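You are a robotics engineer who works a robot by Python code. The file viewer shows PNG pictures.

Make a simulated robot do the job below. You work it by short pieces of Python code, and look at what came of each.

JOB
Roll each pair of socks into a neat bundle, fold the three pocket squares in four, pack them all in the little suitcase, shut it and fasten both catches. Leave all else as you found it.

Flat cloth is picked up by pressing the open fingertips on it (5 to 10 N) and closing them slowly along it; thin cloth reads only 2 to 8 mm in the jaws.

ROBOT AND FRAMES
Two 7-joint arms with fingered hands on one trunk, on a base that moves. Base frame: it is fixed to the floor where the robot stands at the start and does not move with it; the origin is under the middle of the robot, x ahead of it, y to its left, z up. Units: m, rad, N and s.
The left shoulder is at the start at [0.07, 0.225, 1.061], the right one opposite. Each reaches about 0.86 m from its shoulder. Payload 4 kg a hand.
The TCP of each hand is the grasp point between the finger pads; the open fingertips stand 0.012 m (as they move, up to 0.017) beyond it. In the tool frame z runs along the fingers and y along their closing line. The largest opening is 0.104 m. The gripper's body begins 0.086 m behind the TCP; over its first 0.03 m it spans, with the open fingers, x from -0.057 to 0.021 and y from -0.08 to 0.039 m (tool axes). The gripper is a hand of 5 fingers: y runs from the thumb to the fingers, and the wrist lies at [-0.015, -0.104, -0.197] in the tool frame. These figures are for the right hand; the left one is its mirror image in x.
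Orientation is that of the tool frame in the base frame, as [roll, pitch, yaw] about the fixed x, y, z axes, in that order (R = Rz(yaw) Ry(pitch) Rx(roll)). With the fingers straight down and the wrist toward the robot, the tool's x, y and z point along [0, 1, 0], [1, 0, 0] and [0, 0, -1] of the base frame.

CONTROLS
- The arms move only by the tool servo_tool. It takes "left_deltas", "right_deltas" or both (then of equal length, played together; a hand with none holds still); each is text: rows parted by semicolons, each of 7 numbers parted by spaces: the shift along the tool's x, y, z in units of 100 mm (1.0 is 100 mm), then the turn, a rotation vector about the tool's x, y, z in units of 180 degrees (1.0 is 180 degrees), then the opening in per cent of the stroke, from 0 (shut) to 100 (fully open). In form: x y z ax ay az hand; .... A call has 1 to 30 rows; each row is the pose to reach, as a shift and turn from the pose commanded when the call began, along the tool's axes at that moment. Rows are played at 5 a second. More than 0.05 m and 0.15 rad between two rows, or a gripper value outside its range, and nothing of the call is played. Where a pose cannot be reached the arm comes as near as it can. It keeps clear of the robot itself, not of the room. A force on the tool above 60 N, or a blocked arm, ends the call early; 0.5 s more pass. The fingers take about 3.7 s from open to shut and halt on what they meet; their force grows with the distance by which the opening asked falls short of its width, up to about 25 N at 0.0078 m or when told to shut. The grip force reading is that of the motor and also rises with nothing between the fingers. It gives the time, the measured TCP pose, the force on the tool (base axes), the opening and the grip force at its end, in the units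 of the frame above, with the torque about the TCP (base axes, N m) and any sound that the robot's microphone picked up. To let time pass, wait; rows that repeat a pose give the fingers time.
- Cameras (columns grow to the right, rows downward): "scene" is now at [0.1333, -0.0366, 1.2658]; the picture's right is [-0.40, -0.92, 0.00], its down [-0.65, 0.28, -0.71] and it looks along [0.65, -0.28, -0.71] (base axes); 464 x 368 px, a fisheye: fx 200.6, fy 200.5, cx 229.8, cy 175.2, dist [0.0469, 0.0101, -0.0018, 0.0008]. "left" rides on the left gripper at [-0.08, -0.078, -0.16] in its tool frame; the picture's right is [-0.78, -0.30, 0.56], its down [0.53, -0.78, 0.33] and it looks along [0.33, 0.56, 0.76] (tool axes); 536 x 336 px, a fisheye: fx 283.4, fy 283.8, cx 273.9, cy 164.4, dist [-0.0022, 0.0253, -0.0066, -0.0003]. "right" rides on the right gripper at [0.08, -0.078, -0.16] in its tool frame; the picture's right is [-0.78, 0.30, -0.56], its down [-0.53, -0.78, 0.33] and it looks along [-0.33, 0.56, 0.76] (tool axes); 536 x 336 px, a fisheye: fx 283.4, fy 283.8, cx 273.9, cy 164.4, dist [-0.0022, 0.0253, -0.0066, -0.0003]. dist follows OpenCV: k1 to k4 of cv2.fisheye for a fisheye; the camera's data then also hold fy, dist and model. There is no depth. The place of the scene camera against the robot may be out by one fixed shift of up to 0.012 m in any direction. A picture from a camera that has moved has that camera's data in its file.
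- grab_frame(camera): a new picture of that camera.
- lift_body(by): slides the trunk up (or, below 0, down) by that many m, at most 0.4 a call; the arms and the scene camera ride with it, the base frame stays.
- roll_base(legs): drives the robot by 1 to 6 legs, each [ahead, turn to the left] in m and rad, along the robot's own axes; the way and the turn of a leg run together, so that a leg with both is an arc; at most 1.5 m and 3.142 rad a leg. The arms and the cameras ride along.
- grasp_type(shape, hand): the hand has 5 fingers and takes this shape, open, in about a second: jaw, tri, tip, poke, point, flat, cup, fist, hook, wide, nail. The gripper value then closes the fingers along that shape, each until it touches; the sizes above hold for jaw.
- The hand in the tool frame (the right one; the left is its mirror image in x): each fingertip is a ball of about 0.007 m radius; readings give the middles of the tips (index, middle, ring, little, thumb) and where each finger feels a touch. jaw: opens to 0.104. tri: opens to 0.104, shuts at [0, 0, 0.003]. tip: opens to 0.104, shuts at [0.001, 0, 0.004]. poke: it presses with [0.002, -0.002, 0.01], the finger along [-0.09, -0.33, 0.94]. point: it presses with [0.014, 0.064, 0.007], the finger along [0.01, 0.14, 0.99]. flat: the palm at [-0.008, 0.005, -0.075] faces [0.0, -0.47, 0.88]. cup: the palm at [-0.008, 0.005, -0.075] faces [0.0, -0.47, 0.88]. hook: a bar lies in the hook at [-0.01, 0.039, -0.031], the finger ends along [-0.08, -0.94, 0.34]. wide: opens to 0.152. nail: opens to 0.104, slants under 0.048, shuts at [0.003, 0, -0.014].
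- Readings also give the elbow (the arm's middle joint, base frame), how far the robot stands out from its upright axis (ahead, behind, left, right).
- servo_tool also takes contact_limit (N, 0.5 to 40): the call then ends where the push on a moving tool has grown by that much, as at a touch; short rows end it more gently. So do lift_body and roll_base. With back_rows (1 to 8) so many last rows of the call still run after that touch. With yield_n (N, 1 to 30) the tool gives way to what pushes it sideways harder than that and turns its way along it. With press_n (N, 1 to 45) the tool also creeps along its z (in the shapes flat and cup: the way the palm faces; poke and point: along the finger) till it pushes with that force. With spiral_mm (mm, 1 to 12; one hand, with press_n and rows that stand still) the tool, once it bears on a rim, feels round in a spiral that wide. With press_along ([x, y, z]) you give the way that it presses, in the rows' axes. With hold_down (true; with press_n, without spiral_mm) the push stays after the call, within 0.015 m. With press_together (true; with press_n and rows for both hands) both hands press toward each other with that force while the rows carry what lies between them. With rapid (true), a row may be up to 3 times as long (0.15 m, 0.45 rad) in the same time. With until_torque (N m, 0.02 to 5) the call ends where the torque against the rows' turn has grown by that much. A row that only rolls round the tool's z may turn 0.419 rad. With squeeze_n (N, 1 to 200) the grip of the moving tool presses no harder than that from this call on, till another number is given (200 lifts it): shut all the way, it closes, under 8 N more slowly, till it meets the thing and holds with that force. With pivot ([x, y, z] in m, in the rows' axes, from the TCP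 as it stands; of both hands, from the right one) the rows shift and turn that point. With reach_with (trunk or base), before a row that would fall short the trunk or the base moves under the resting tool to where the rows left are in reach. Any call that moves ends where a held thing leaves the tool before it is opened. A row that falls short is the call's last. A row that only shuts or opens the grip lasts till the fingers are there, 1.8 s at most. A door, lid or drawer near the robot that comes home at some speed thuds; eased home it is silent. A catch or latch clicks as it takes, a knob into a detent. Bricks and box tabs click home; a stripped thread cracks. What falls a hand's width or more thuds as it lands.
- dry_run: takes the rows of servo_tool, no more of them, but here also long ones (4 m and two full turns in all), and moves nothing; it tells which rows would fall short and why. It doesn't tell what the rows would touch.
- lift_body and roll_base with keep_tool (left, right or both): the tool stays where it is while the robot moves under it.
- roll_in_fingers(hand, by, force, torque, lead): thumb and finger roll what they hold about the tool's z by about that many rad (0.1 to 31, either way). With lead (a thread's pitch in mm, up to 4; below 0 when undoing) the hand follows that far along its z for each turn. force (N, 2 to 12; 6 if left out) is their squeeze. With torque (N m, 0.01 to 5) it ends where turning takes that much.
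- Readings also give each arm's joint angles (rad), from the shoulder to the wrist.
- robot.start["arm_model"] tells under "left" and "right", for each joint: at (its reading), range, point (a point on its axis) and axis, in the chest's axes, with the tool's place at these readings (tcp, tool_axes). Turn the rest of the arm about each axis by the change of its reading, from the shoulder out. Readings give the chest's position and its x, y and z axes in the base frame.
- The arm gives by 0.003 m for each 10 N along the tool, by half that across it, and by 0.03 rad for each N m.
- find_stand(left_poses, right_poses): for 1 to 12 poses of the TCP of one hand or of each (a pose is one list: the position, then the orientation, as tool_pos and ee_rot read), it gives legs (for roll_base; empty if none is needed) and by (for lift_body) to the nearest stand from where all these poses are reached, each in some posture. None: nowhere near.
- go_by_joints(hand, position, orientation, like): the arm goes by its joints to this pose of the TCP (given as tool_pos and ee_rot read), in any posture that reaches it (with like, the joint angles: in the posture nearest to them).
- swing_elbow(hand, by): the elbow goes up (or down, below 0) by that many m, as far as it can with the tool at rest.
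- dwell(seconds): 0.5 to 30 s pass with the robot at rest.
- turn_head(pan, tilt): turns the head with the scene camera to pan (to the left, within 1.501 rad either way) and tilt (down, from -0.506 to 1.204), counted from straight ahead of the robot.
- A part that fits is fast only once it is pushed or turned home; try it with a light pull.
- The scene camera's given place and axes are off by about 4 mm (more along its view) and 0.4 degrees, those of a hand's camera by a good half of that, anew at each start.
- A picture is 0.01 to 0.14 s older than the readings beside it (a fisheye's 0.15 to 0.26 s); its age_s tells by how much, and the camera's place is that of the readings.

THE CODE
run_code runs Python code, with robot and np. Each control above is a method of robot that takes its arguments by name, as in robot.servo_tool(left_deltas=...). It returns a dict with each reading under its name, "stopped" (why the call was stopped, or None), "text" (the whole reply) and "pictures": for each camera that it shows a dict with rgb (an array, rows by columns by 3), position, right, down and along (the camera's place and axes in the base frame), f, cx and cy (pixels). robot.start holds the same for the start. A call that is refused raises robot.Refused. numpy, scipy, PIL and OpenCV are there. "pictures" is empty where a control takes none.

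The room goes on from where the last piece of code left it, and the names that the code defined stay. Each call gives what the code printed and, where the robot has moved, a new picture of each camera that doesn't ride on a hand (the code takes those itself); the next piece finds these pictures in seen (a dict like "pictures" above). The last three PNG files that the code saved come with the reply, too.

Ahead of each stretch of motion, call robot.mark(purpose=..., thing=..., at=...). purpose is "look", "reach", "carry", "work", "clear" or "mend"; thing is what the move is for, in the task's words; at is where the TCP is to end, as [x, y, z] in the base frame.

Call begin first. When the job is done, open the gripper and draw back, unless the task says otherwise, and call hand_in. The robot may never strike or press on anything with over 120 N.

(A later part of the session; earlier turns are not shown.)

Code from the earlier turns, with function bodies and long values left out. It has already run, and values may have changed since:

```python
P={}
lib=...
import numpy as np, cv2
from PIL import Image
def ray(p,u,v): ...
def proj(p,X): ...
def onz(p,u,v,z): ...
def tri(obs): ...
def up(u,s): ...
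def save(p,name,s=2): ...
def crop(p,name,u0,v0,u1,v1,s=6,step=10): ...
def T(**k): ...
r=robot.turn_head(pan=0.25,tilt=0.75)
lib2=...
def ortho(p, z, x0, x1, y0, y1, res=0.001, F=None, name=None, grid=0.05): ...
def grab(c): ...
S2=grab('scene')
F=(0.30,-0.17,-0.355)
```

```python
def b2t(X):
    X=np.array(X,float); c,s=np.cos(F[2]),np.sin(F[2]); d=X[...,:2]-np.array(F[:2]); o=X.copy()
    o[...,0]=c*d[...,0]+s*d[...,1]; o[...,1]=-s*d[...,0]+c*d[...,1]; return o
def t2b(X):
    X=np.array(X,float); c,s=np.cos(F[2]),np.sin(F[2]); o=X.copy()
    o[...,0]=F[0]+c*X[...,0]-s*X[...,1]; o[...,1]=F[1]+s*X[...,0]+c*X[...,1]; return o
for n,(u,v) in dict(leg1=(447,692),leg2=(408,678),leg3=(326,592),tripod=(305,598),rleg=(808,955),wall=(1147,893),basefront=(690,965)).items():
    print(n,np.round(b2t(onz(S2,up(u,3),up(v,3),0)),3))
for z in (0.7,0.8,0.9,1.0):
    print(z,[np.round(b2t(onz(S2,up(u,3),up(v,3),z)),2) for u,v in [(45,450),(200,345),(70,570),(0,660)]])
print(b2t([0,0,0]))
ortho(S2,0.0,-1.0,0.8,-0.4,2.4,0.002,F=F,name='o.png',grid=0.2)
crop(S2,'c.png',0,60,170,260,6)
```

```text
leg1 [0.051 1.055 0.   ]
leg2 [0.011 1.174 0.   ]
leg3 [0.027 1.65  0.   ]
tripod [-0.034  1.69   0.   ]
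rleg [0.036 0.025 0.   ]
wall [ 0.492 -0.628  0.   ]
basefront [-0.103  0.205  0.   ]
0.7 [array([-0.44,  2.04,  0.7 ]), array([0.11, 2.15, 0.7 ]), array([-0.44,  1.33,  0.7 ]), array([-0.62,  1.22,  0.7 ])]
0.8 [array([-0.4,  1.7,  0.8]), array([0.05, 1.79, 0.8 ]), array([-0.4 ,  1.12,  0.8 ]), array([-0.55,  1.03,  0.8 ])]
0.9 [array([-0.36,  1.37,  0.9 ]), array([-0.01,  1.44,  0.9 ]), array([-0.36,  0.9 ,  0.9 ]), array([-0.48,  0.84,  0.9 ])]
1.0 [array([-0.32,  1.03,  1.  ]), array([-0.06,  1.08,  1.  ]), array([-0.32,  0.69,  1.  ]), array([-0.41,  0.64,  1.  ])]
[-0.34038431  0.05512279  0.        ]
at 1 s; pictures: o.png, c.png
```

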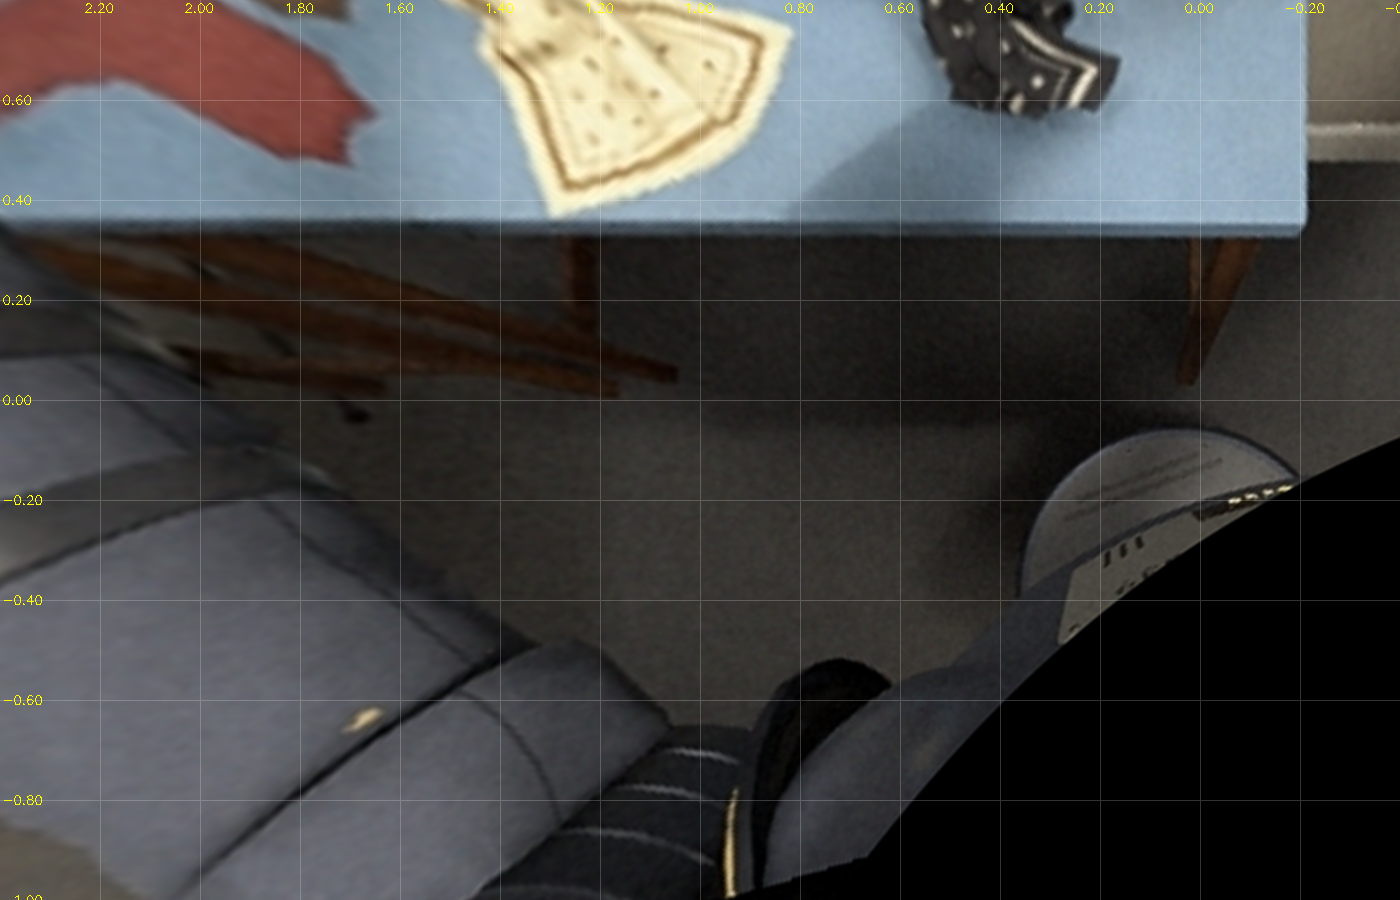

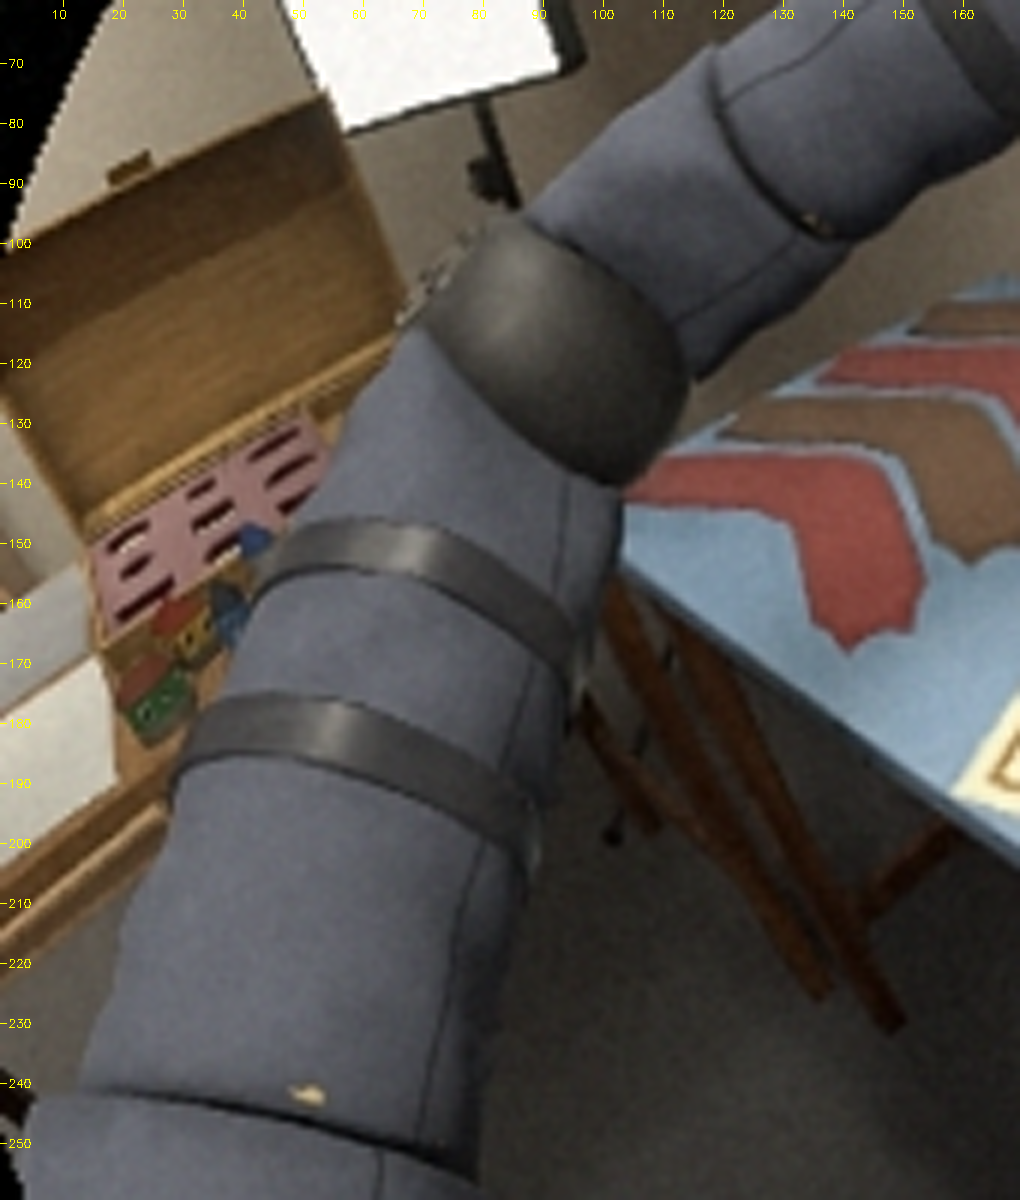

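```python
lib3=r'''
from scipy.spatial.transform import Rotation as Rot, Slerp
from scipy.optimize import least_squares
def b2t(X):
    X=np.array(X,float); c,s=np.cos(F[2]),np.sin(F[2]); d=X[...,:2]-np.array(F[:2]); o=X.copy()
    o[...,0]=c*d[...,0]+s*d[...,1]; o[...,1]=-s*d[...,0]+c*d[...,1]; return o
def t2b(X):
    X=np.array(X,float); c,s=np.cos(F[2]),np.sin(F[2]); o=X.copy()
    o[...,0]=F[0]+c*X[...,0]-s*X[...,1]; o[...,1]=F[1]+s*X[...,0]+c*X[...,1]; return o
def RF(): return Rot.from_euler('z',F[2])
R0=Rot.from_matrix(np.array([[0,1,0],[1,0,0],[0,0,-1]],float).T)
def ori(yaw,pitch=0,roll=0):
    # table frame. yaw: heading of tool y (deg). pitch>0: fingers point toward +tool y (wrist goes down). roll>0: fingers point toward +tool x
    return Rot.from_euler('z',yaw,degrees=True)*R0*Rot.from_euler('x',-pitch,degrees=True)*Rot.from_euler('y',roll,degrees=True)
ST={'r':None}
def upd(r):
    if ST['r'] is None: ST['r']={}
    ST['r'].update({k:v for k,v in r.items() if k!='pictures'}); return r
def pose(h):
    r=ST['r']; return b2t(r[h+'_tool_pos']), RF().inv()*Rot.from_euler('xyz',r[h+'_ee_rot'])
def ypr(Rt):
    a=(Rt*R0.inv()).as_euler('ZYX',degrees=True); return np.round([a[0],-a[1],a[2]],1)
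def show(r=None,hs=('left','right')):
    r=r or ST['r']
    if r.get('stopped'): print('STOPPED:',r['stopped'])
    for h in hs:
        p,Rt=pose(h); f=RF().inv().apply(r[h+'_contact_force'])
        print(h,'t=%.1f'%r['clock'],np.round(p,4),ypr(Rt),'F',np.round(f,1),'w',r[h+'_grip_width'],'gf',r[h+'_grip_force'],'elb',np.round(b2t(r[h+'_elbow']),2))
    for l in r['text'].split('\n'):
        k=l.split(':')[0]
        if k not in r and l.strip(): print('  |',l)
    for k in r:
        if 'sound' in k or 'touch' in k or 'heard' in k: print('  ',k,r[k])
AM=robot.start['arm_model']
def fk(h,q,full=False):
    m=AM[h]; Rm=np.eye(3); t=np.zeros(3); pts=[]
    for i in range(7):
        a=np.array(m['axis'][i]); a=a/np.linalg.norm(a); p=np.array(m['point'][i])
        pts.append(Rm@p+t)
        Ri=Rot.from_rotvec(a*(q[i]-m['at'][i])).as_matrix()
        t=Rm@(p-Ri@p)+t; Rm=Rm@Ri
    X=Rm@np.array(m['tcp'])+t; A=Rm@np.array(m['tool_axes']).T
    return (X,A,np.array(pts)) if full else (X,A)
def chest():
    r=ST['r']; return np.array(r['chest position']),np.array(r['chest axes']).T
def ik(h,p,Rt,q0,ch=None,w=0.003):
    # p,Rt in table frame; ch=(x,y,heading,z) in table frame
    if ch is None:
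        c,A=chest(); pc=A.T@(t2b(p)-c); Rc=A.T@(RF()*Rt).as_matrix()
    else:
        A=Rot.from_euler('z',ch[2]).as_matrix(); c=np.array([ch[0],ch[1],ch[3]]); pc=A.T@(np.array(p)-c); Rc=A.T@Rt.as_matrix()
    rg=np.array(AM[h]['range']); q0=np.clip(q0,rg[:,0]+0.021,rg[:,1]-0.021)
    def res(q):
        X,B=fk(h,q); return np.r_[X-pc,0.3*Rot.from_matrix(B@Rc.T).as_rotvec(),w*(q-q0)]
    s=least_squares(res,q0,bounds=(rg[:,0]+0.02,rg[:,1]-0.02))
    e=res(s.x); el=A@fk(h,s.x,True)[2][3]+c
    return s.x,np.linalg.norm(e[:3]),np.linalg.norm(e[3:6])/0.3,(b2t(el) if ch is None else el)
CMD={}
GRIP={'left':100.,'right':100.}
def sync(h): CMD[h]=pose(h)
def mkrows(h,traj):
    p0,R_=CMD[h]; out=[]
    for p,Rt,g in traj:
        d=R_.inv().apply(np.array(p)-p0)*10; a=(R_.inv()*Rt).as_rotvec()/np.pi
        out.append(' '.join('%.5f'%x for x in np.r_[d,a])+' %.1f'%g)
    return '; '.join(out)
def path(h,wps,v=0.04,w=0.13,n=None,start=None,ease=True,blend=0.0):
    # wps: list of (p,R,g); returns rows, evenly spaced in a mixed metric, with eased ends
    st=start or (CMD[h][0],CMD[h][1],GRIP[h])
    W=[st]+[(np.array(p,float),Rt,g) for p,Rt,g in wps]
    c=[max(np.linalg.norm(b[0]-a[0])/v,(a[1].inv()*b[1]).magnitude()/w,1e-3) for a,b in zip(W[:-1],W[1:])]
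    s=np.r_[0,np.cumsum(c)]; T=s[-1]
    if n is None: n=max(1,int(np.ceil(T+(1.0 if ease and T>2 else 0)-1e-6)))
    k=np.ones(n)
    if ease and n>3: k[0]=0.55; k[-1]=0.45
    ss=np.cumsum(k)/k.sum()*T; ss[-1]=T
    sl=Slerp(s,Rot.concatenate([x[1] for x in W])); Pp=np.array([x[0] for x in W]); G=[x[2] for x in W]
    def at(t): return np.array([np.interp(t,s,Pp[:,i]) for i in range(3)])
    out=[]
    for t in ss:
        b=min(blend,t,T-t)
        p=np.mean([at(t+e*b) for e in np.linspace(-1,1,9)],0) if b>0 else at(t)
        out.append((p,sl(min(t,T)),float(np.interp(t,s,G))))
    return out
def play(left=None,right=None,quiet=False,dry=False,**kw):
    T={h:list(t) for h,t in (('left',left),('right',right)) if t}
    n=max(len(t) for t in T.values())
    for h in T: T[h]+= [T[h][-1]]*(n-len(T[h]))
    if dry:
        idx=sorted(set(np.linspace(0,n-1,min(n,30)).round().astype(int)))
        r=robot.dry_run(**{h+'_deltas':mkrows(h,[T[h][i] for i in idx]) for h in T}); print(r['text']); return r
    nc=int(np.ceil(n/30)); m=int(np.ceil(n/nc))
    for i in range(0,n,m):
        r=upd(robot.servo_tool(**{h+'_deltas':mkrows(h,T[h][i:i+m]) for h in T},**kw))
        for h in T:
            last=T[h][i:i+m][-1]; GRIP[h]=last[2]
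            p,Rt=pose(h)
            if r['stopped'] or 'press_n' in kw or 'yield_n' in kw: sync(h)
            else: CMD[h]=(np.array(last[0]),last[1])
        if r['stopped']: break
    if not quiet or r['stopped']: show(r,tuple(T))
    return r
def mark(purpose,thing,p): robot.mark(purpose=purpose,thing=thing,at=[float(x) for x in np.round(t2b(p),4)])
'''
open('lib3.py','w').write(lib3); exec(lib3)
upd(r); sync('left'); sync('right'); show(r)
for h in ('left','right'):
    X,A=fk(h,r[h+'_joint angles']); print(X+chest()[0], r[h+'_tool_pos'])
for zc in (1.061,1.15,1.25):
  ch=(-0.26,0.78,0.0,zc); print('chest z',zc)
  for h,p,o in [('left',(0.41,1.06,0.80),ori(-65)),('right',(0.42,0.76,0.80),ori(65)),('left',(0.09,1.06,0.80),ori(-65)),('right',(0.09,0.76,0.80),ori(65)),
              ('right',(0.09,0.76,0.80),ori(65,30)),('right',(0.15,0.9,0.80),ori(90,-40)),('right',(0.1,1.0,0.80),ori(115,30)),('right',(0.08,1.08,0.80),ori(115,-40)),
              ('left',(0.09,0.76,0.80),ori(-115,-30)),('left',(0.09,1.08,0.80),ori(-65,40)),('right',(0.14,0.22,0.80),ori(0)),('right',(0.33,0.12,0.82),ori(-20))]:
    q,e1,e2,el=ik(h,p,o,np.array(r[h+'_joint angles']),ch)
    print(h,p,ypr(o),np.round(q,2),round(e1,3),round(e2,3),np.round(el,2))
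```

```text
left t=1.4 [0.2001 0.3388 1.0723] [20.4 -0.1  0. ] F [-0.1 -0.   0. ] w 0.1037 gf 0.0 elb [-0.11  0.5   1.14]
right t=1.4 [ 0.2347 -0.1495  1.0848] [20.5 -0.   0.1] F [ 0.  -0.1 -0.1] w 0.1037 gf 0.2 elb [ 0.   -0.39  1.08]
[0.60517257 0.07812139 1.07304323] [0.6054, 0.0781, 1.0723]
[ 0.46765428 -0.39185415  1.08572621] [0.4681, -0.3918, 1.0848]
chest z 1.061
left (0.41, 1.06, 0.8) [-65.  -0.   0.] [ 1.19  0.63 -0.91  0.9   1.61 -1.34 -1.03] 0.0 0.0 [0.07 1.19 0.97]
right (0.42, 0.76, 0.8) [65. -0.  0.] [ 1.27  0.22 -1.12  0.91  1.45 -1.13 -0.6 ] 0.0 0.0 [0.12 0.5  0.97]
left (0.09, 1.06, 0.8) [-65.  -0.   0.] [ 1.45  1.63 -1.69  2.29  1.78 -0.82 -0.63] 0.0 0.001 [-0.19  1.34  1.06]
right (0.09, 0.76, 0.8) [65. -0.  0.] [ 1.08  0.71 -1.32  2.37  0.97 -1.19  0.47] 0.0 0.0 [0.04 0.35 0.94]
right (0.09, 0.76, 0.8) [65. 30.  0.] [ 0.6   1.   -1.15  2.44  0.61 -0.51  0.35] 0.0 0.0 [-0.07  0.29  0.9 ]
right (0.15, 0.9, 0.8) [ 90. -40.  -0.] [ 1.38 -0.2  -1.49  1.32  1.36 -1.69 -0.07] 0.0 0.0 [0.12 0.64 1.  ]
right (0.1, 1.0, 0.8) [115.  30.  -0.] [ 0.84  0.03 -1.1   1.5   1.68 -1.06 -0.96] 0.0 0.0 [0.06 0.56 0.85]
right (0.08, 1.08, 0.8) [115. -40.   0.] [ 1.43 -0.38 -1.57  1.33  1.4  -1.44 -0.3 ] 0.079 0.197 [0.11 0.7  1.02]
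left (0.09, 0.76, 0.8) [-115.  -30.   -0.] [ 1.39  0.21 -1.52  1.96  1.44 -1.53 -0.27] 0.0 0.0 [0.13 1.05 1.  ]
left (0.09, 1.08, 0.8) [-65.  40.  -0.] [ 2.11  1.93 -2.55  1.99  2.74 -0.88 -1.82] 0.0 0.001 [-0.27  1.32  0.99]
right (0.14, 0.22, 0.8) [ 0. -0.  0.] [ 1.44  1.86 -1.67  1.83  1.57 -0.69 -0.04] 0.0 0.0 [-0.27  0.23  1.07]
right (0.33, 0.12, 0.82) [-20.  -0.   0.] [ 1.18  1.21 -1.1   0.94  1.37 -0.93  0.06] 0.0 0.0 [-0.06  0.25  1.02]
chest z 1.15
left (0.41, 1.06, 0.8) [-65.  -0.   0.] [ 1.08  0.55 -0.89  0.75  1.6  -1.23 -1.18] 0.0 0.0 [0.07 1.17 1.02]
right (0.42, 0.76, 0.8) [65. -0.  0.] [ 1.15  0.17 -1.12  0.77  1.44 -1.01 -0.74] 0.0 0.0 [0.11 0.52 1.02]
left (0.09, 1.06, 0.8) [-65.  -0.   0.] [ 1.2   1.52 -1.75  2.18  1.66 -0.58 -0.7 ] 0.0 0.001 [-0.16  1.33  1.13]
right (0.09, 0.76, 0.8) [65. -0.  0.] [ 0.88  0.72 -1.42  2.26  0.74 -1.03  0.4 ] 0.0 0.0 [0.01 0.35 0.99]
right (0.09, 0.76, 0.8) [65. 30.  0.] [ 0.38  0.93 -1.14  2.24  0.56 -0.33  0.15] 0.0 0.0 [-0.1   0.3   0.96]
right (0.15, 0.9, 0.8) [ 90. -40.  -0.] [ 1.23 -0.2  -1.59  1.24  1.23 -1.56 -0.12] 0.0 0.0 [0.11 0.64 1.04]
right (0.1, 1.0, 0.8) [115.  30.  -0.] [ 0.71  0.01 -1.11  1.33  1.67 -1.05 -1.2 ] 0.0 0.0 [0.03 0.57 0.91]
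right (0.08, 1.08, 0.8) [115. -40.   0.] [ 1.12 -0.38 -1.57  1.27  1.1  -1.46 -0.37] 0.078 0.195 [0.08 0.7  1.02]
left (0.09, 0.76, 0.8) [-115.  -30.   -0.] [ 1.29  0.21 -1.7   1.88  1.29 -1.36 -0.3 ] 0.0 0.0 [0.12 1.05 1.06]
left (0.09, 1.08, 0.8) [-65.  40.  -0.] [ 1.9   1.84 -2.55  1.97  2.84 -0.78 -2.04] 0.041 0.105 [-0.26  1.33  1.11]
right (0.14, 0.22, 0.8) [ 0. -0.  0.] [ 1.21  1.75 -1.77  1.74  1.55 -0.37 -0.01] 0.0 0.0 [-0.23  0.23  1.16]
right (0.33, 0.12, 0.82) [-20.  -0.   0.] [ 1.01  1.13 -1.08  0.83  1.42 -0.75  0.  ] 0.0 0.0 [-0.05  0.26  1.07]
chest z 1.25
left (0.41, 1.06, 0.8) [-65.  -0.   0.] [ 1.08  0.33 -0.82  0.23  1.6  -1.14 -1.57] 0.001 0.003 [0.1  1.1  1.11]
right (0.42, 0.76, 0.8) [65. -0.  0.] [ 1.08 -0.05 -0.99  0.28  1.48 -0.89 -1.14] 0.001 0.002 [0.11 0.59 1.11]
left (0.09, 1.06, 0.8) [-65.  -0.   0.] [ 0.88  1.35 -1.68  1.97  1.62 -0.37 -0.81] 0.0 0.001 [-0.12  1.32  1.19]
right (0.09, 0.76, 0.8) [65. -0.  0.] [ 0.7   0.69 -1.48  2.04  0.57 -0.83  0.31] 0.0 0.0 [-0.02  0.36  1.05]
right (0.09, 0.76, 0.8) [65. 30.  0.] [ 0.3   0.83 -1.23  1.94  0.7  -0.1  -0.14] 0.0 0.0 [-0.11  0.32  1.03]
right (0.15, 0.9, 0.8) [ 90. -40.  -0.] [ 1.05 -0.25 -1.67  1.03  1.1  -1.41 -0.21] 0.0 0.0 [0.08 0.66 1.09]
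right (0.1, 1.0, 0.8) [115.  30.  -0.] [ 0.6  -0.08 -1.07  1.01  1.68 -1.07 -1.53] 0.0 0.0 [0.   0.6  0.98]
right (0.08, 1.08, 0.8) [115. -40.   0.] [ 0.85 -0.38 -1.57  1.14  0.82 -1.38 -0.48] 0.08 0.199 [0.04 0.7  1.05]
left (0.09, 0.76, 0.8) [-115.  -30.   -0.] [ 1.17  0.17 -1.86  1.71  1.15 -1.18 -0.36] 0.0 0.0 [0.11 1.04 1.12]
left (0.09, 1.08, 0.8) [-65.  40.  -0.] [ 0.78  1.27 -1.91  1.48  0.44  1.    0.35] 0.0 0.0 [-0.11  1.31  1.16]
right (0.14, 0.22, 0.8) [ 0. -0.  0.] [ 0.83  1.54 -1.68  1.54  1.57 -0.08  0.01] 0.0 0.001 [-0.17  0.23  1.23]
right (0.33, 0.12, 0.82) [-20.  -0.   0.] [ 0.88  0.91 -0.93  0.48  1.51 -0.61 -0.29] 0.0 0.001 [-0.02  0.3   1.12]
at 1 s; pictures: none, as the robot has not moved
```

```python
mark("reach","socks",(0.345,0.88,1.15))
r=upd(robot.lift_body(by=0.08))
r=upd(robot.roll_base(legs=[[0,1.215],[0.665,0],[0.1257,-1.571]]))
print(r['text'])
x,y,hd=r['robot x, y, heading']; print(b2t([x,y,0]),hd-F[2])
sync('left'); sync('right'); show(r)
```

```text
clock: 13.4
left_tool_pos: [0.916, 0.5458, 1.1527]
left_ee_rot: [-3.14, -0.002, 1.223]
left_contact_force: [0.9, -0.3, -0.4]
left_moment: [-0.06, 0.04, 0.05]
left_grip_width: 0.1037
left_grip_force: 0.1
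left_shape: jaw
left_fingertips: [[-0.006, 0.0583, 0.0028], [0.011, 0.0583, 0.0046], [0.0282, 0.0603, 0.0004], [0.0425, 0.0566, -0.0192], [0.0, -0.059, 0.002]]
left_joint angles: [1.799, 0.415, -1.237, 1.491, 1.178, -1.688, 0.988]
left_elbow: [0.784, 0.874, 1.216]
right_tool_pos: [0.6268, 0.1509, 1.1649]
right_ee_rot: [3.14, -0.002, 1.225]
right_contact_force: [-0.7, -1.1, -0.4]
right_moment: [0.21, -0.06, -0.01]
right_grip_width: 0.1037
right_grip_force: 0.1
right_shape: jaw
right_fingertips: [[0.0057, 0.0576, 0.0029], [-0.0109, 0.0588, 0.0038], [-0.0279, 0.0589, -0.0001], [-0.0431, 0.0568, -0.019], [0.0003, -0.0586, 0.0016]]
right_joint angles: [1.67, 1.314, -0.929, 1.878, 1.478, -1.712, 0.513]
right_elbow: [0.294, 0.114, 1.161]
trunk travel left (down, up): [-0.635, 0.305]
robot x, y, heading: [0.3219, 0.6767, -0.345]
stands out: [0.68, 0.27, 0.42, 0.61]
chest position: [0.3199, 0.6782, 1.1397]
chest axes: [[0.9403, -0.3403, -0.0002], [0.3403, 0.9403, 0.0006], [0.0, -0.0006, 1.0]]
head pan, tilt: [0.248, 0.75]
[-0.2737703   0.80151751  0.        ] 0.010000000000000009
left t=13.4 [0.3288 0.8853 1.1527] [ 0.4 -0.1  0.1] F [ 0.9  0.  -0.4] w 0.1037 gf 0.1 elb [0.09 1.15 1.22]
right t=13.4 [0.1949 0.4145 1.1649] [0.5 0.1 0.1] F [-0.3 -1.3 -0.4] w 0.1037 gf 0.1 elb [-0.1   0.26  1.16]
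at 13 s; pictures: scene
```

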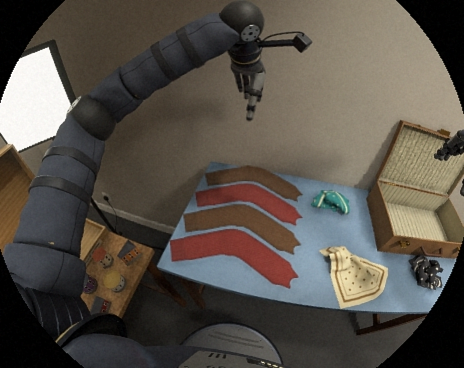

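```python
def avg(c,n=4):
    ps=[grab(c) for _ in range(n)]; p=dict(ps[-1]); p['rgb']=np.mean([q['rgb'].astype(float) for q in ps],0).round().astype(np.uint8); return p
S3=avg('scene'); L3=avg('left'); R3=avg('right')
ortho(S3,0.79,-0.05,0.58,0.3,1.2,0.0007,F=F,name='o.png')
ortho(R3,0.79,-0.05,0.58,-0.1,0.8,0.0007,F=F,name='o2.png')
save(L3,'l.png')
print(b2t(S3['position']))
```

```text
[-0.13659873  0.82591852  1.3476    ]
at 13 s; pictures: o.png, o2.png, l.png
```

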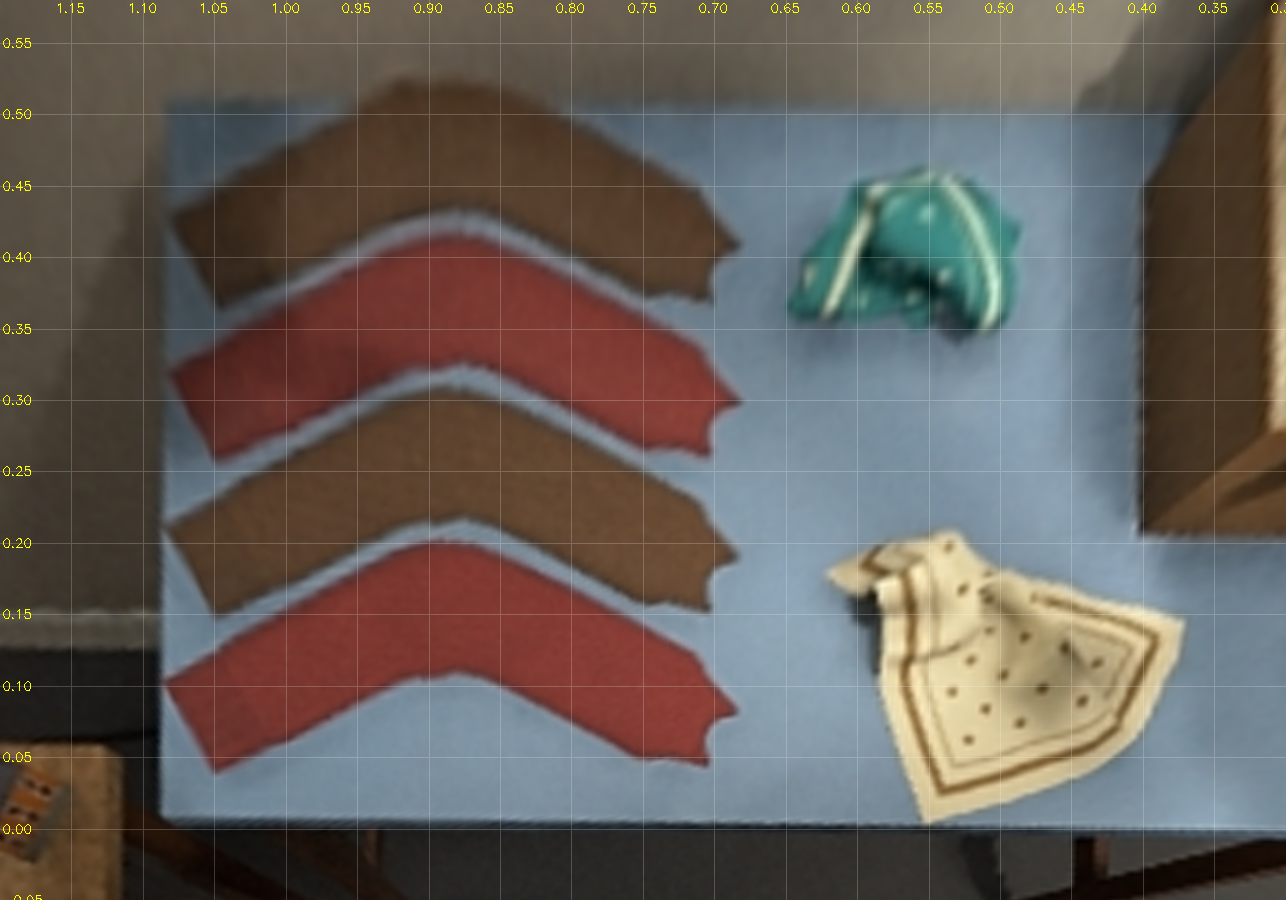

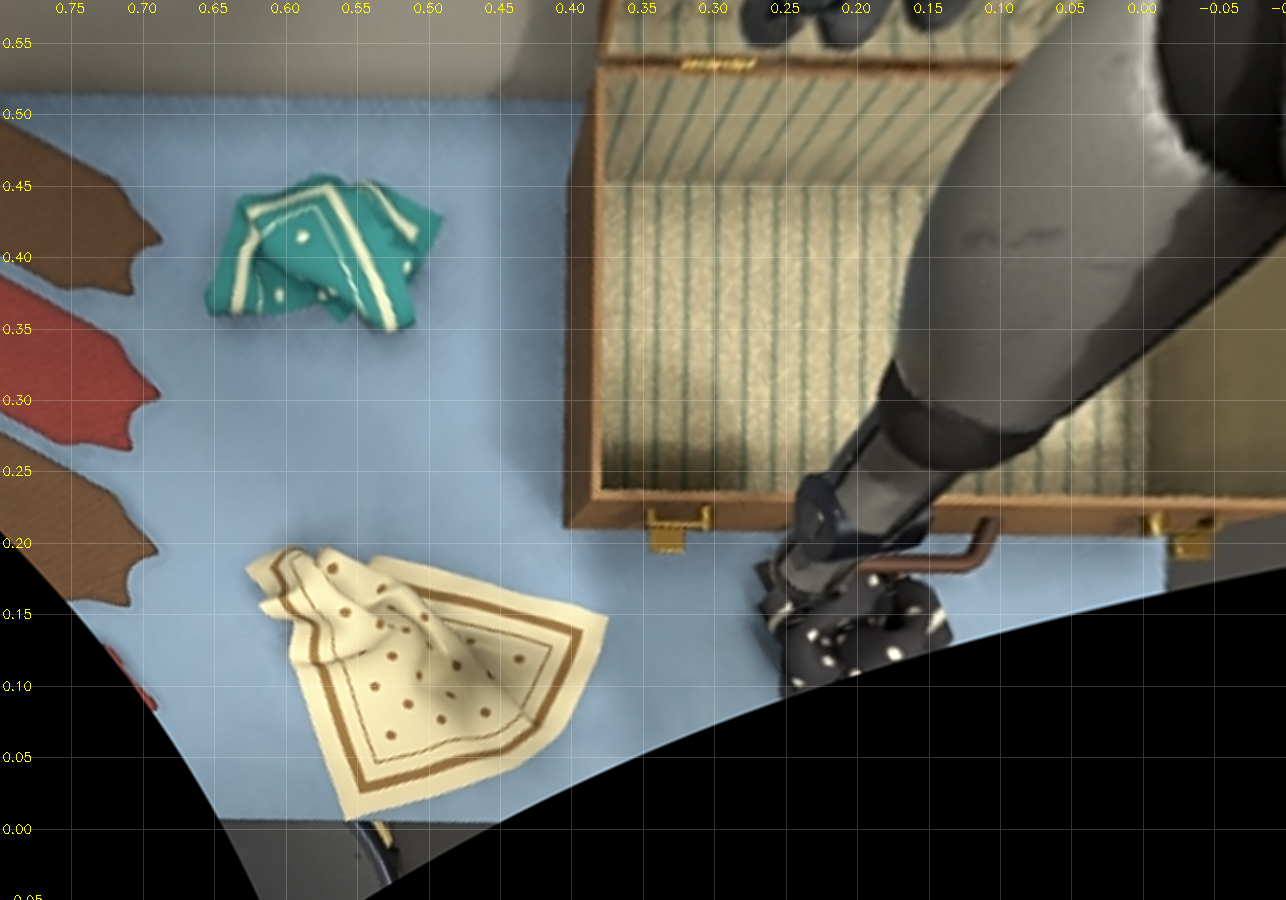

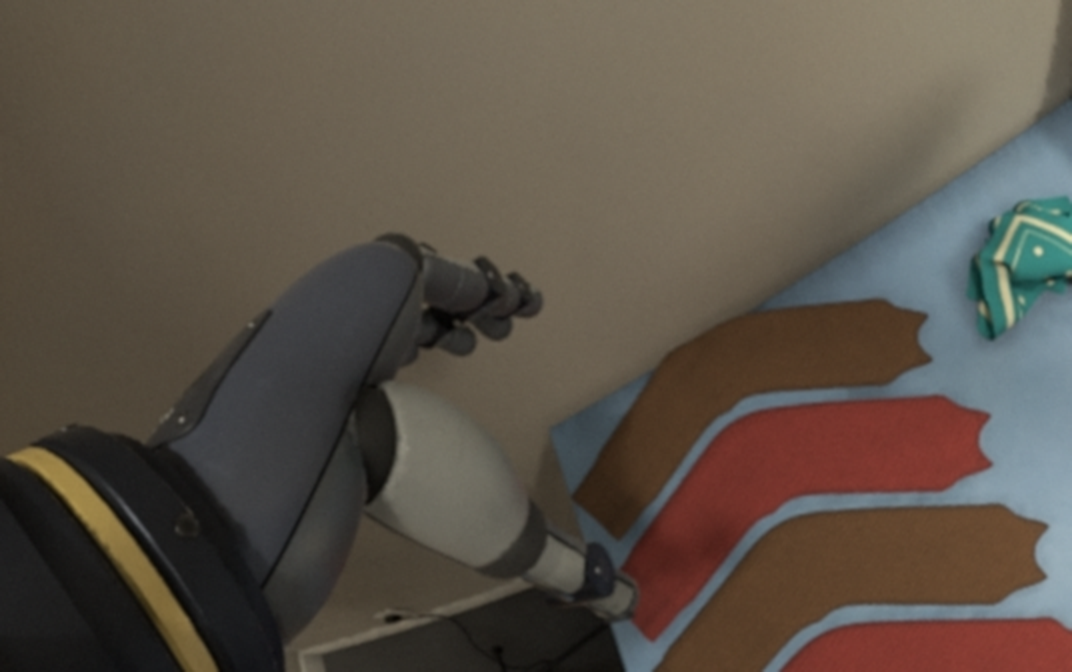

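```python
def o2uv(p,col,row,x1,y1,res,z=0.79):
    return proj(p,t2b([x1-row*res,y1-col*res,z]))
pts=[((740,244),(162,240),(927,315)),((711,301),(131,293),(932,358)),((741,401),(160,395),(991,415)),((710,456),(130,449),(992,464)),((738,557),(158,550),(1047,525)),((709,610),(129,605),(1047,576))]
for s,rr,l in pts:
    us=o2uv(S3,*s,0.58,1.2,0.0007); ur=o2uv(R3,*rr,0.58,0.8,0.0007); ul=(up(l[0],2),up(l[1],2))
    X,e=tri([(S3,*us),(R3,*ur),(L3,*ul)]); X2,e2=tri([(R3,*ur),(L3,*ul)])
    print(np.round(b2t(X),4),np.round(e,4),np.round(b2t(X2),4),np.round(e2,4))
ortho(L3,0.786,-0.05,0.58,0.3,1.2,0.0007,F=F,name='o2.png')
```

```text
[0.4027 0.682  0.7999] [0.0031 0.0034 0.0029] [0.4006 0.6807 0.8076] [0.0016 0.0016]
[0.3661 0.7019 0.7994] [0.0043 0.0043 0.0036] [0.3641 0.7002 0.8107] [0.0009 0.0009]
[0.2956 0.6826 0.8   ] [0.0033 0.0044 0.0024] [0.2952 0.6819 0.8086] [0.0019 0.0019]
[0.2596 0.7035 0.7977] [0.0036 0.0042 0.0025] [0.2598 0.7025 0.8073] [0.0012 0.0012]
[0.19   0.685  0.7967] [0.0032 0.0044 0.0017] [0.1913 0.6848 0.8045] [0.0017 0.0017]
[0.1527 0.7047 0.7971] [0.003  0.0038 0.0021] [0.1545 0.704  0.8053] [0.001 0.001]
at 13 s; pictures: o2.png
```

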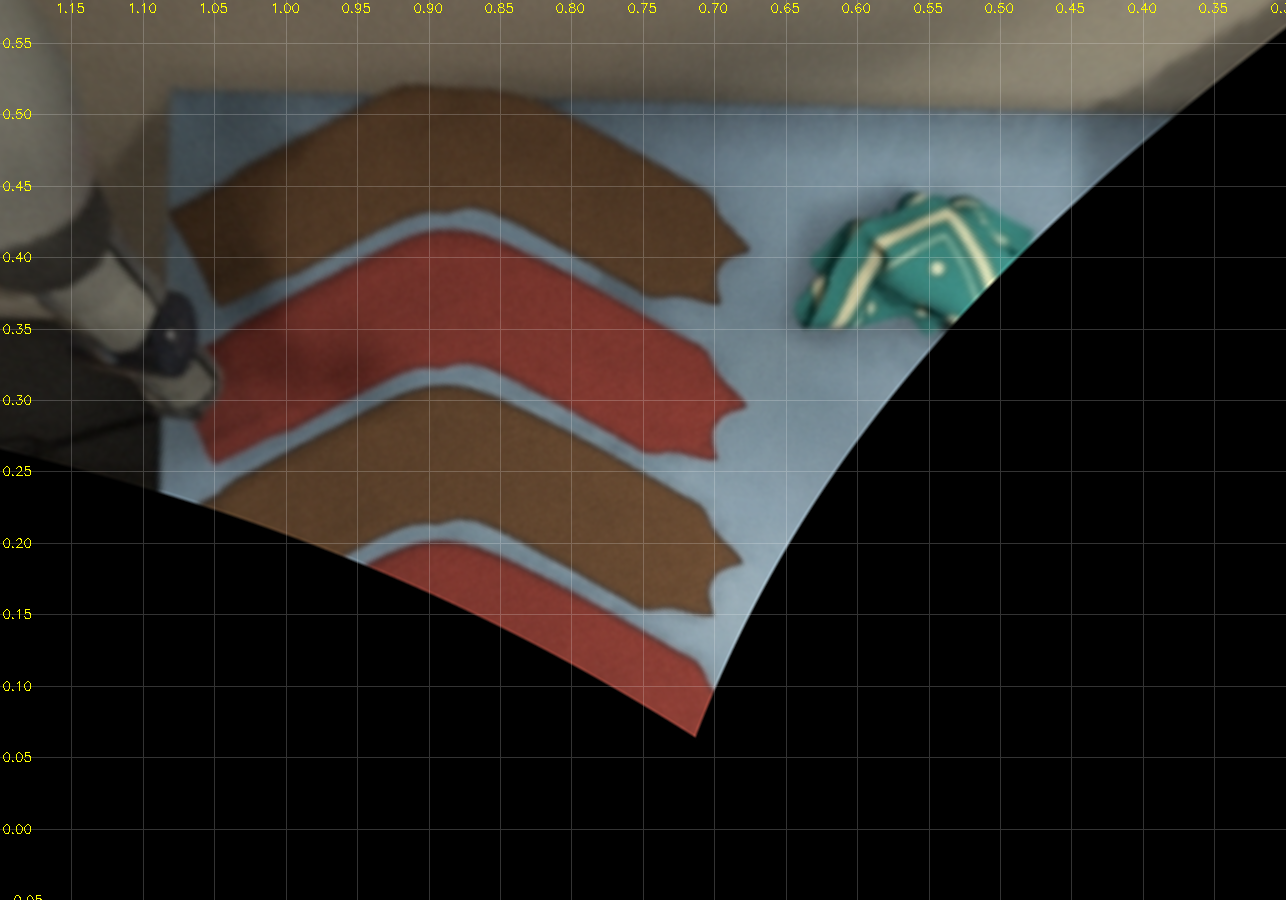

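```python
def u(a): return np.array([np.cos(np.radians(a)),np.sin(np.radians(a)),0.])
Z=np.array([0,0,1.])
pL=np.array([0.305,1.023,0.85]); pR=np.array([0.306,0.748,0.85])
tl=path('left',[(pL+0.07*Z,ori(-64),48),(pL,ori(-64),45)],blend=1.5,n=15)
tr=path('right',[(pR+0.09*Z+[0,-0.03,0],ori(64),48),(pR,ori(64),45)],blend=1.5,n=15)
play(tl,tr,dry=True)
mark("reach","far red sock",pL)
r=play(tl,tr)
print(r['left_fingertips'],r['right_fingertips'],r['left_joint angles'],r['right_joint angles'])
L4=grab('left'); R4=grab('right')
Image.fromarray(np.hstack([L4['rgb'],R4['rgb']])).resize((1608,504),Image.LANCZOS).save('h.png')
a=ortho(L4,0.795,0.15,0.5,0.85,1.15,0.0005,F=F); b=ortho(R4,0.795,0.15,0.5,0.6,0.9,0.0005,F=F)
Image.fromarray(np.hstack([a,b])).save('o.png')
```

```text
every row is in reach
left fingertips at the last pose, as now bent (base frame): [[0.941, 0.625, 0.847], [0.958, 0.626, 0.846], [0.975, 0.627, 0.85], [0.99, 0.631, 0.869], [0.936, 0.742, 0.848]]
right fingertips at the last pose, as now bent (base frame): [[0.884, 0.47, 0.847], [0.897, 0.458, 0.846], [0.909, 0.446, 0.85], [0.918, 0.434, 0.869], [0.804, 0.385, 0.848]]
left t=16.8 [0.3045 1.0235 0.8493] [-63.9   0.2  -0.1] F [ 0.5 -0.3  2.7] w 0.0473 gf 0.0 elb [-0.    1.27  1.05]
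right t=16.8 [0.3061 0.7487 0.8496] [63.8 -0.3 -0.1] F [0.3 0.1 0.5] w 0.0464 gf 0.0 elb [0.06 0.42 1.03]
[[-0.0066, 0.0306, 0.0038], [0.0101, 0.0313, 0.004], [0.0268, 0.0307, 0.0003], [0.0419, 0.0325, -0.0114], [-0.0007, -0.0319, 0.0031]] [[0.0055, 0.031, 0.0043], [-0.0112, 0.0302, 0.0038], [-0.0279, 0.0313, 0.0007], [-0.0419, 0.0332, -0.0124], [0.0006, -0.0315, 0.0041]] [1.119, 0.869, -1.175, 1.487, 1.665, -1.049, -0.665] [1.162, 0.564, -1.243, 1.518, 1.375, -1.023, -0.26]
at 17 s; pictures: scene, h.png, o.png
```

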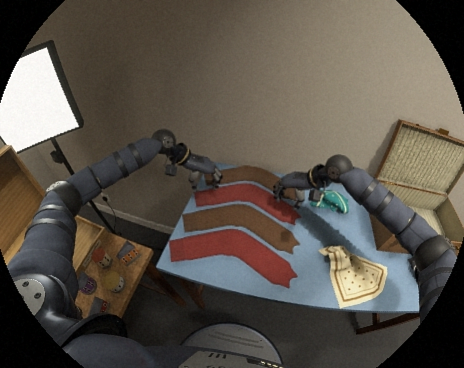

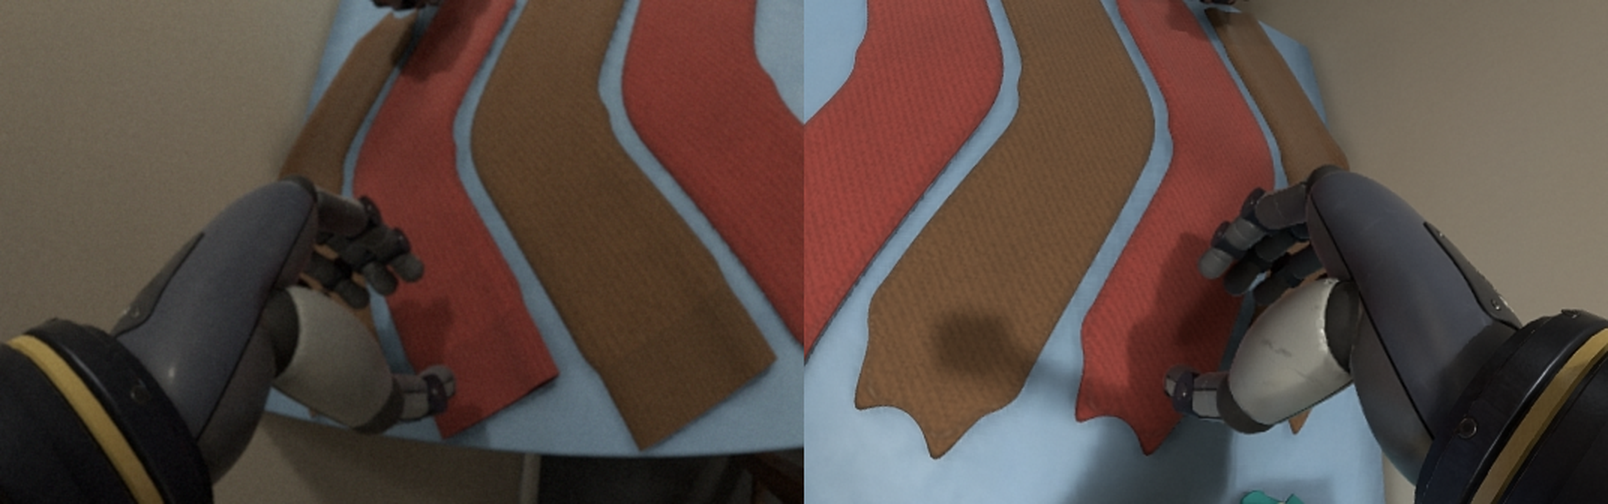

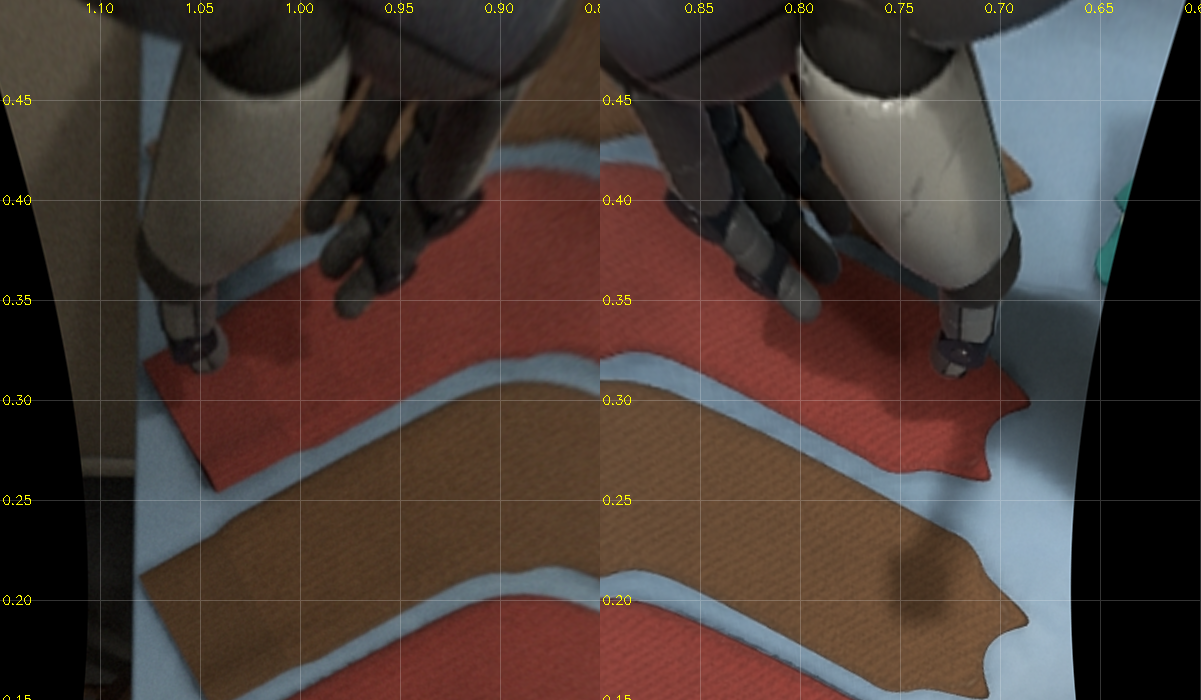

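```python
pL=np.array([0.304,1.020,0.822]); pR=np.array([0.303,0.752,0.822])
mark("reach","far red sock",pL-0.015*Z)
r=play(path('left',[(pL,ori(-64),45)],n=2),path('right',[(pR,ori(64),45)],n=2),quiet=True)
r=play([(pL,ori(-64),45)]*7,[(pR,ori(64),45)]*7,press_n=6)
print(r['text'])
```

```text
left t=19.4 [0.3035 1.0202 0.8137] [-63.9   0.3   0. ] F [-0.1 -0.9  3.2] w 0.0473 gf 0.0 elb [-0.    1.26  1.03]
right t=19.4 [0.3025 0.7529 0.8138] [63.8  0.  -0.2] F [ 0.6 -0.3  3.4] w 0.0467 gf 0.1 elb [0.06 0.42 1.01]
clock: 19.4
left_tool_pos: [0.9392, 0.6811, 0.8137]
left_ee_rot: [3.136, 0.0, 0.101]
left_contact_force: [-0.4, -0.8, 3.2]
left_mean force: [0.7, -0.9, 1.27]
left_moment: [0.11, -0.31, 0.15]
left_grip_width: 0.0473
left_grip_force: 0.0
left_shape: jaw
left_fingertips: [[-0.0066, 0.0306, 0.0038], [0.0101, 0.0313, 0.004], [0.0268, 0.0307, 0.0003], [0.0419, 0.0325, -0.0114], [-0.0007, -0.0319, 0.0031]]
left_joint angles: [1.056, 0.846, -1.182, 1.456, 1.644, -0.991, -0.702]
left_elbow: [0.736, 1.017, 1.032]
right_tool_pos: [0.8453, 0.4308, 0.8138]
right_ee_rot: [-3.142, 0.004, 2.33]
right_contact_force: [0.5, -0.5, 3.4]
right_mean force: [0.04, -0.06, 1.36]
right_moment: [0.11, 0.03, 0.08]
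right_grip_width: 0.0467
right_grip_force: 0.1
right_shape: jaw
right_fingertips: [[0.0055, 0.031, 0.0043], [-0.0112, 0.0302, 0.0038], [-0.0279, 0.0313, 0.0007], [-0.0419, 0.0332, -0.0124], [0.0006, -0.0315, 0.0041]]
right_joint angles: [1.1, 0.55, -1.258, 1.494, 1.335, -0.962, -0.281]
right_elbow: [0.503, 0.207, 1.013]
left joints allow a turn about the tool's z of: [2.269, -3.491]
right joints allow a turn about the tool's z of: [3.491, -1.571]
trunk travel left (down, up): [-0.635, 0.305]
robot x, y, heading: [0.3218, 0.6767, -0.345]
stands out: [0.65, 0.27, 0.54, 0.46]
chest position: [0.3195, 0.6791, 1.1395]
chest axes: [[0.9404, -0.3401, 0.0005], [0.3401, 0.9404, -0.0001], [-0.0004, 0.0002, 1.0]]
head pan, tilt: [0.248, 0.75]
at 19 s; pictures: scene
```

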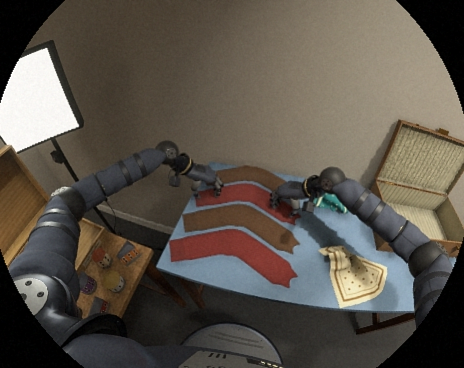

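```python
L5=grab('left'); R5=grab('right')
def both(a=None,b=None,name='h.png',s=1.5):
    a=a or grab('left'); b=b or grab('right')
    im=np.hstack([a['rgb'],b['rgb']]); Image.fromarray(im).resize((int(im.shape[1]*s),int(im.shape[0]*s)),Image.LANCZOS).save(name); return a,b
both(L5,R5)
def planefit(pa,pb,x0,x1,y0,y1,zs):
    out=[]
    for z in zs:
        a=ortho(pa,z,x0,x1,y0,y1,0.001,F=F,grid=0).astype(float); b=ortho(pb,z,x0,x1,y0,y1,0.001,F=F,grid=0).astype(float)
        fa=(a[...,2]-a[...,0])/(a.sum(-1)+1); fb=(b[...,2]-b[...,0])/(b.sum(-1)+1)
        sh,_=cv2.phaseCorrelate(cv2.GaussianBlur(fa,(0,0),1),cv2.GaussianBlur(fb,(0,0),1),cv2.createHanningWindow(fa.shape[::-1],cv2.CV_64F))
        out.append((round(z,3),round(np.corrcoef(fa.ravel(),fb.ravel())[0,1],4),np.round(sh,1)))
    return out
for o in planefit(L5,R5,0.1,0.27,0.78,0.98,np.arange(0.785,0.81,0.003)): print(o)
for o in planefit(R3,R5,0.14,0.27,0.66,0.76,np.arange(0.785,0.81,0.003)): print(o)
```

```text
(np.float64(0.785), np.float64(0.1154), array([-31.8,   3.7]))
(np.float64(0.788), np.float64(0.1142), array([-25.6,   1.9]))
(np.float64(0.791), np.float64(0.1132), array([-19.6,   3.4]))
(np.float64(0.794), np.float64(0.1081), array([-14.7,   3.3]))
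(np.float64(0.797), np.float64(0.0969), array([-8.7,  3.2]))
(np.float64(0.8), np.float64(0.0712), array([-2.6,  3. ]))
(np.float64(0.803), np.float64(0.03), array([3.2, 3. ]))
(np.float64(0.806), np.float64(-0.0224), array([9.4, 3. ]))
(np.float64(0.809), np.float64(-0.082), array([15.2,  3. ]))
(np.float64(0.785), np.float64(0.8474), array([8.6, 7.4]))
(np.float64(0.788), np.float64(0.8663), array([7.3, 6.4]))
(np.float64(0.791), np.float64(0.8834), array([5.8, 4.5]))
(np.float64(0.794), np.float64(0.8978), array([4.3, 4.2]))
(np.float64(0.797), np.float64(0.9066), array([3. , 4.1]))
(np.float64(0.8), np.float64(0.9077), array([1.3, 3.7]))
(np.float64(0.803), np.float64(0.8984), array([-0.2,  2.8]))
(np.float64(0.806), np.float64(0.8781), array([-1.5,  2.3]))
(np.float64(0.809), np.float64(0.8484), array([-3.2,  2. ]))
at 19 s; pictures: h.png
```

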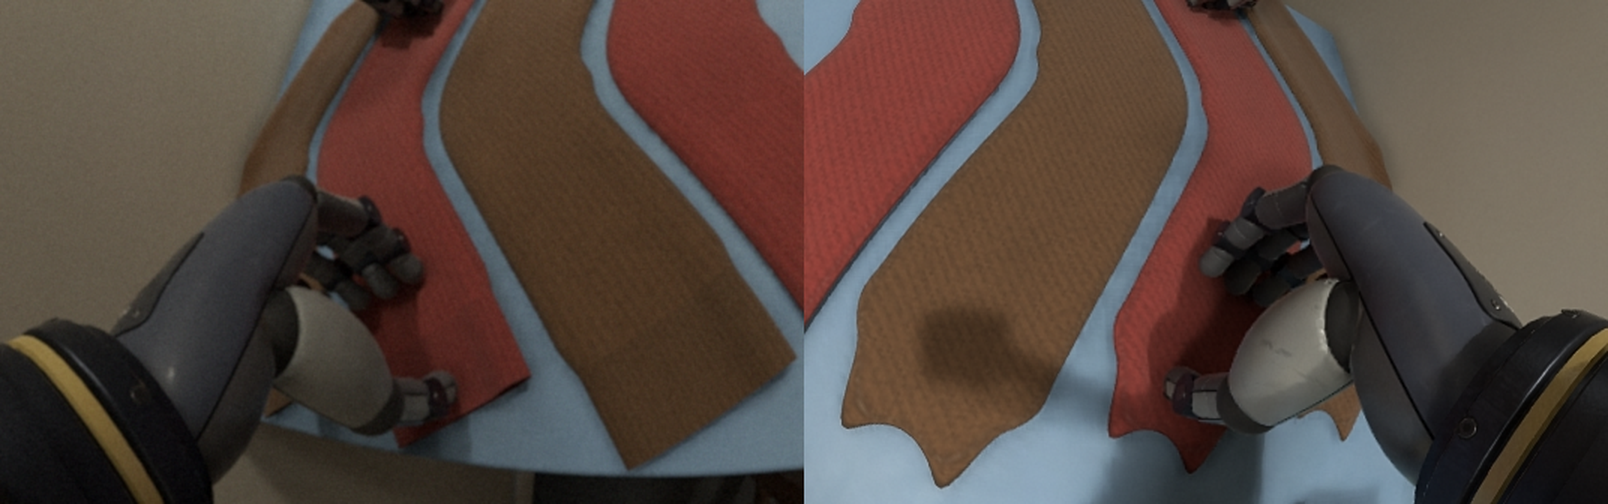

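```python
def pinchrows(h,g0,shift=0.5,pre=4,n=10,post=2,R_=None,g1=0):
    p,Rt=CMD[h]; Rt=R_ or Rt; y=Rt.apply([0,1,0]); y[2]=0; y/=np.linalg.norm(y)
    rows=[(p,Rt,g0)]*pre
    for k in range(1,n+1):
        g=g0+(g1-g0)*k/n; rows.append((p+y*shift*(g0-max(g,6))*0.00104,Rt,g))
    return rows+[rows[-1]]*post
mark("work","far red sock",CMD['left'][0]+0.02*u(-64))
r=play(pinchrows('left',45,R_=ori(-64)),pinchrows('right',45,R_=ori(64)),press_n=7)
print(r['left_fingertips'],r['right_fingertips']); both()
```

```text
left t=23.1 [0.313  1.0025 0.8132] [-63.8   0.    0.3] F [1.3 0.  8.3] w 0.004 gf 25.2 elb [0.01 1.25 1.03]
right t=23.1 [0.3121 0.7712 0.8132] [64.2  0.1 -0. ] F [ 0.3 -2.5  8.6] w 0.0061 gf 25.1 elb [0.07 0.44 1.01]
[[-0.0067, 0.0099, 0.0042], [0.0098, 0.0066, 0.0012], [0.0269, 0.0046, -0.0001], [0.0429, 0.0072, -0.0121], [-0.0009, -0.0035, 0.0016]] [[0.0085, 0.0095, 0.0038], [-0.0111, 0.009, 0.0017], [-0.0261, 0.0064, -0.0003], [-0.0419, 0.007, -0.013], [0.0013, -0.0048, 0.0005]]
at 23 s; pictures: scene, h.png
```

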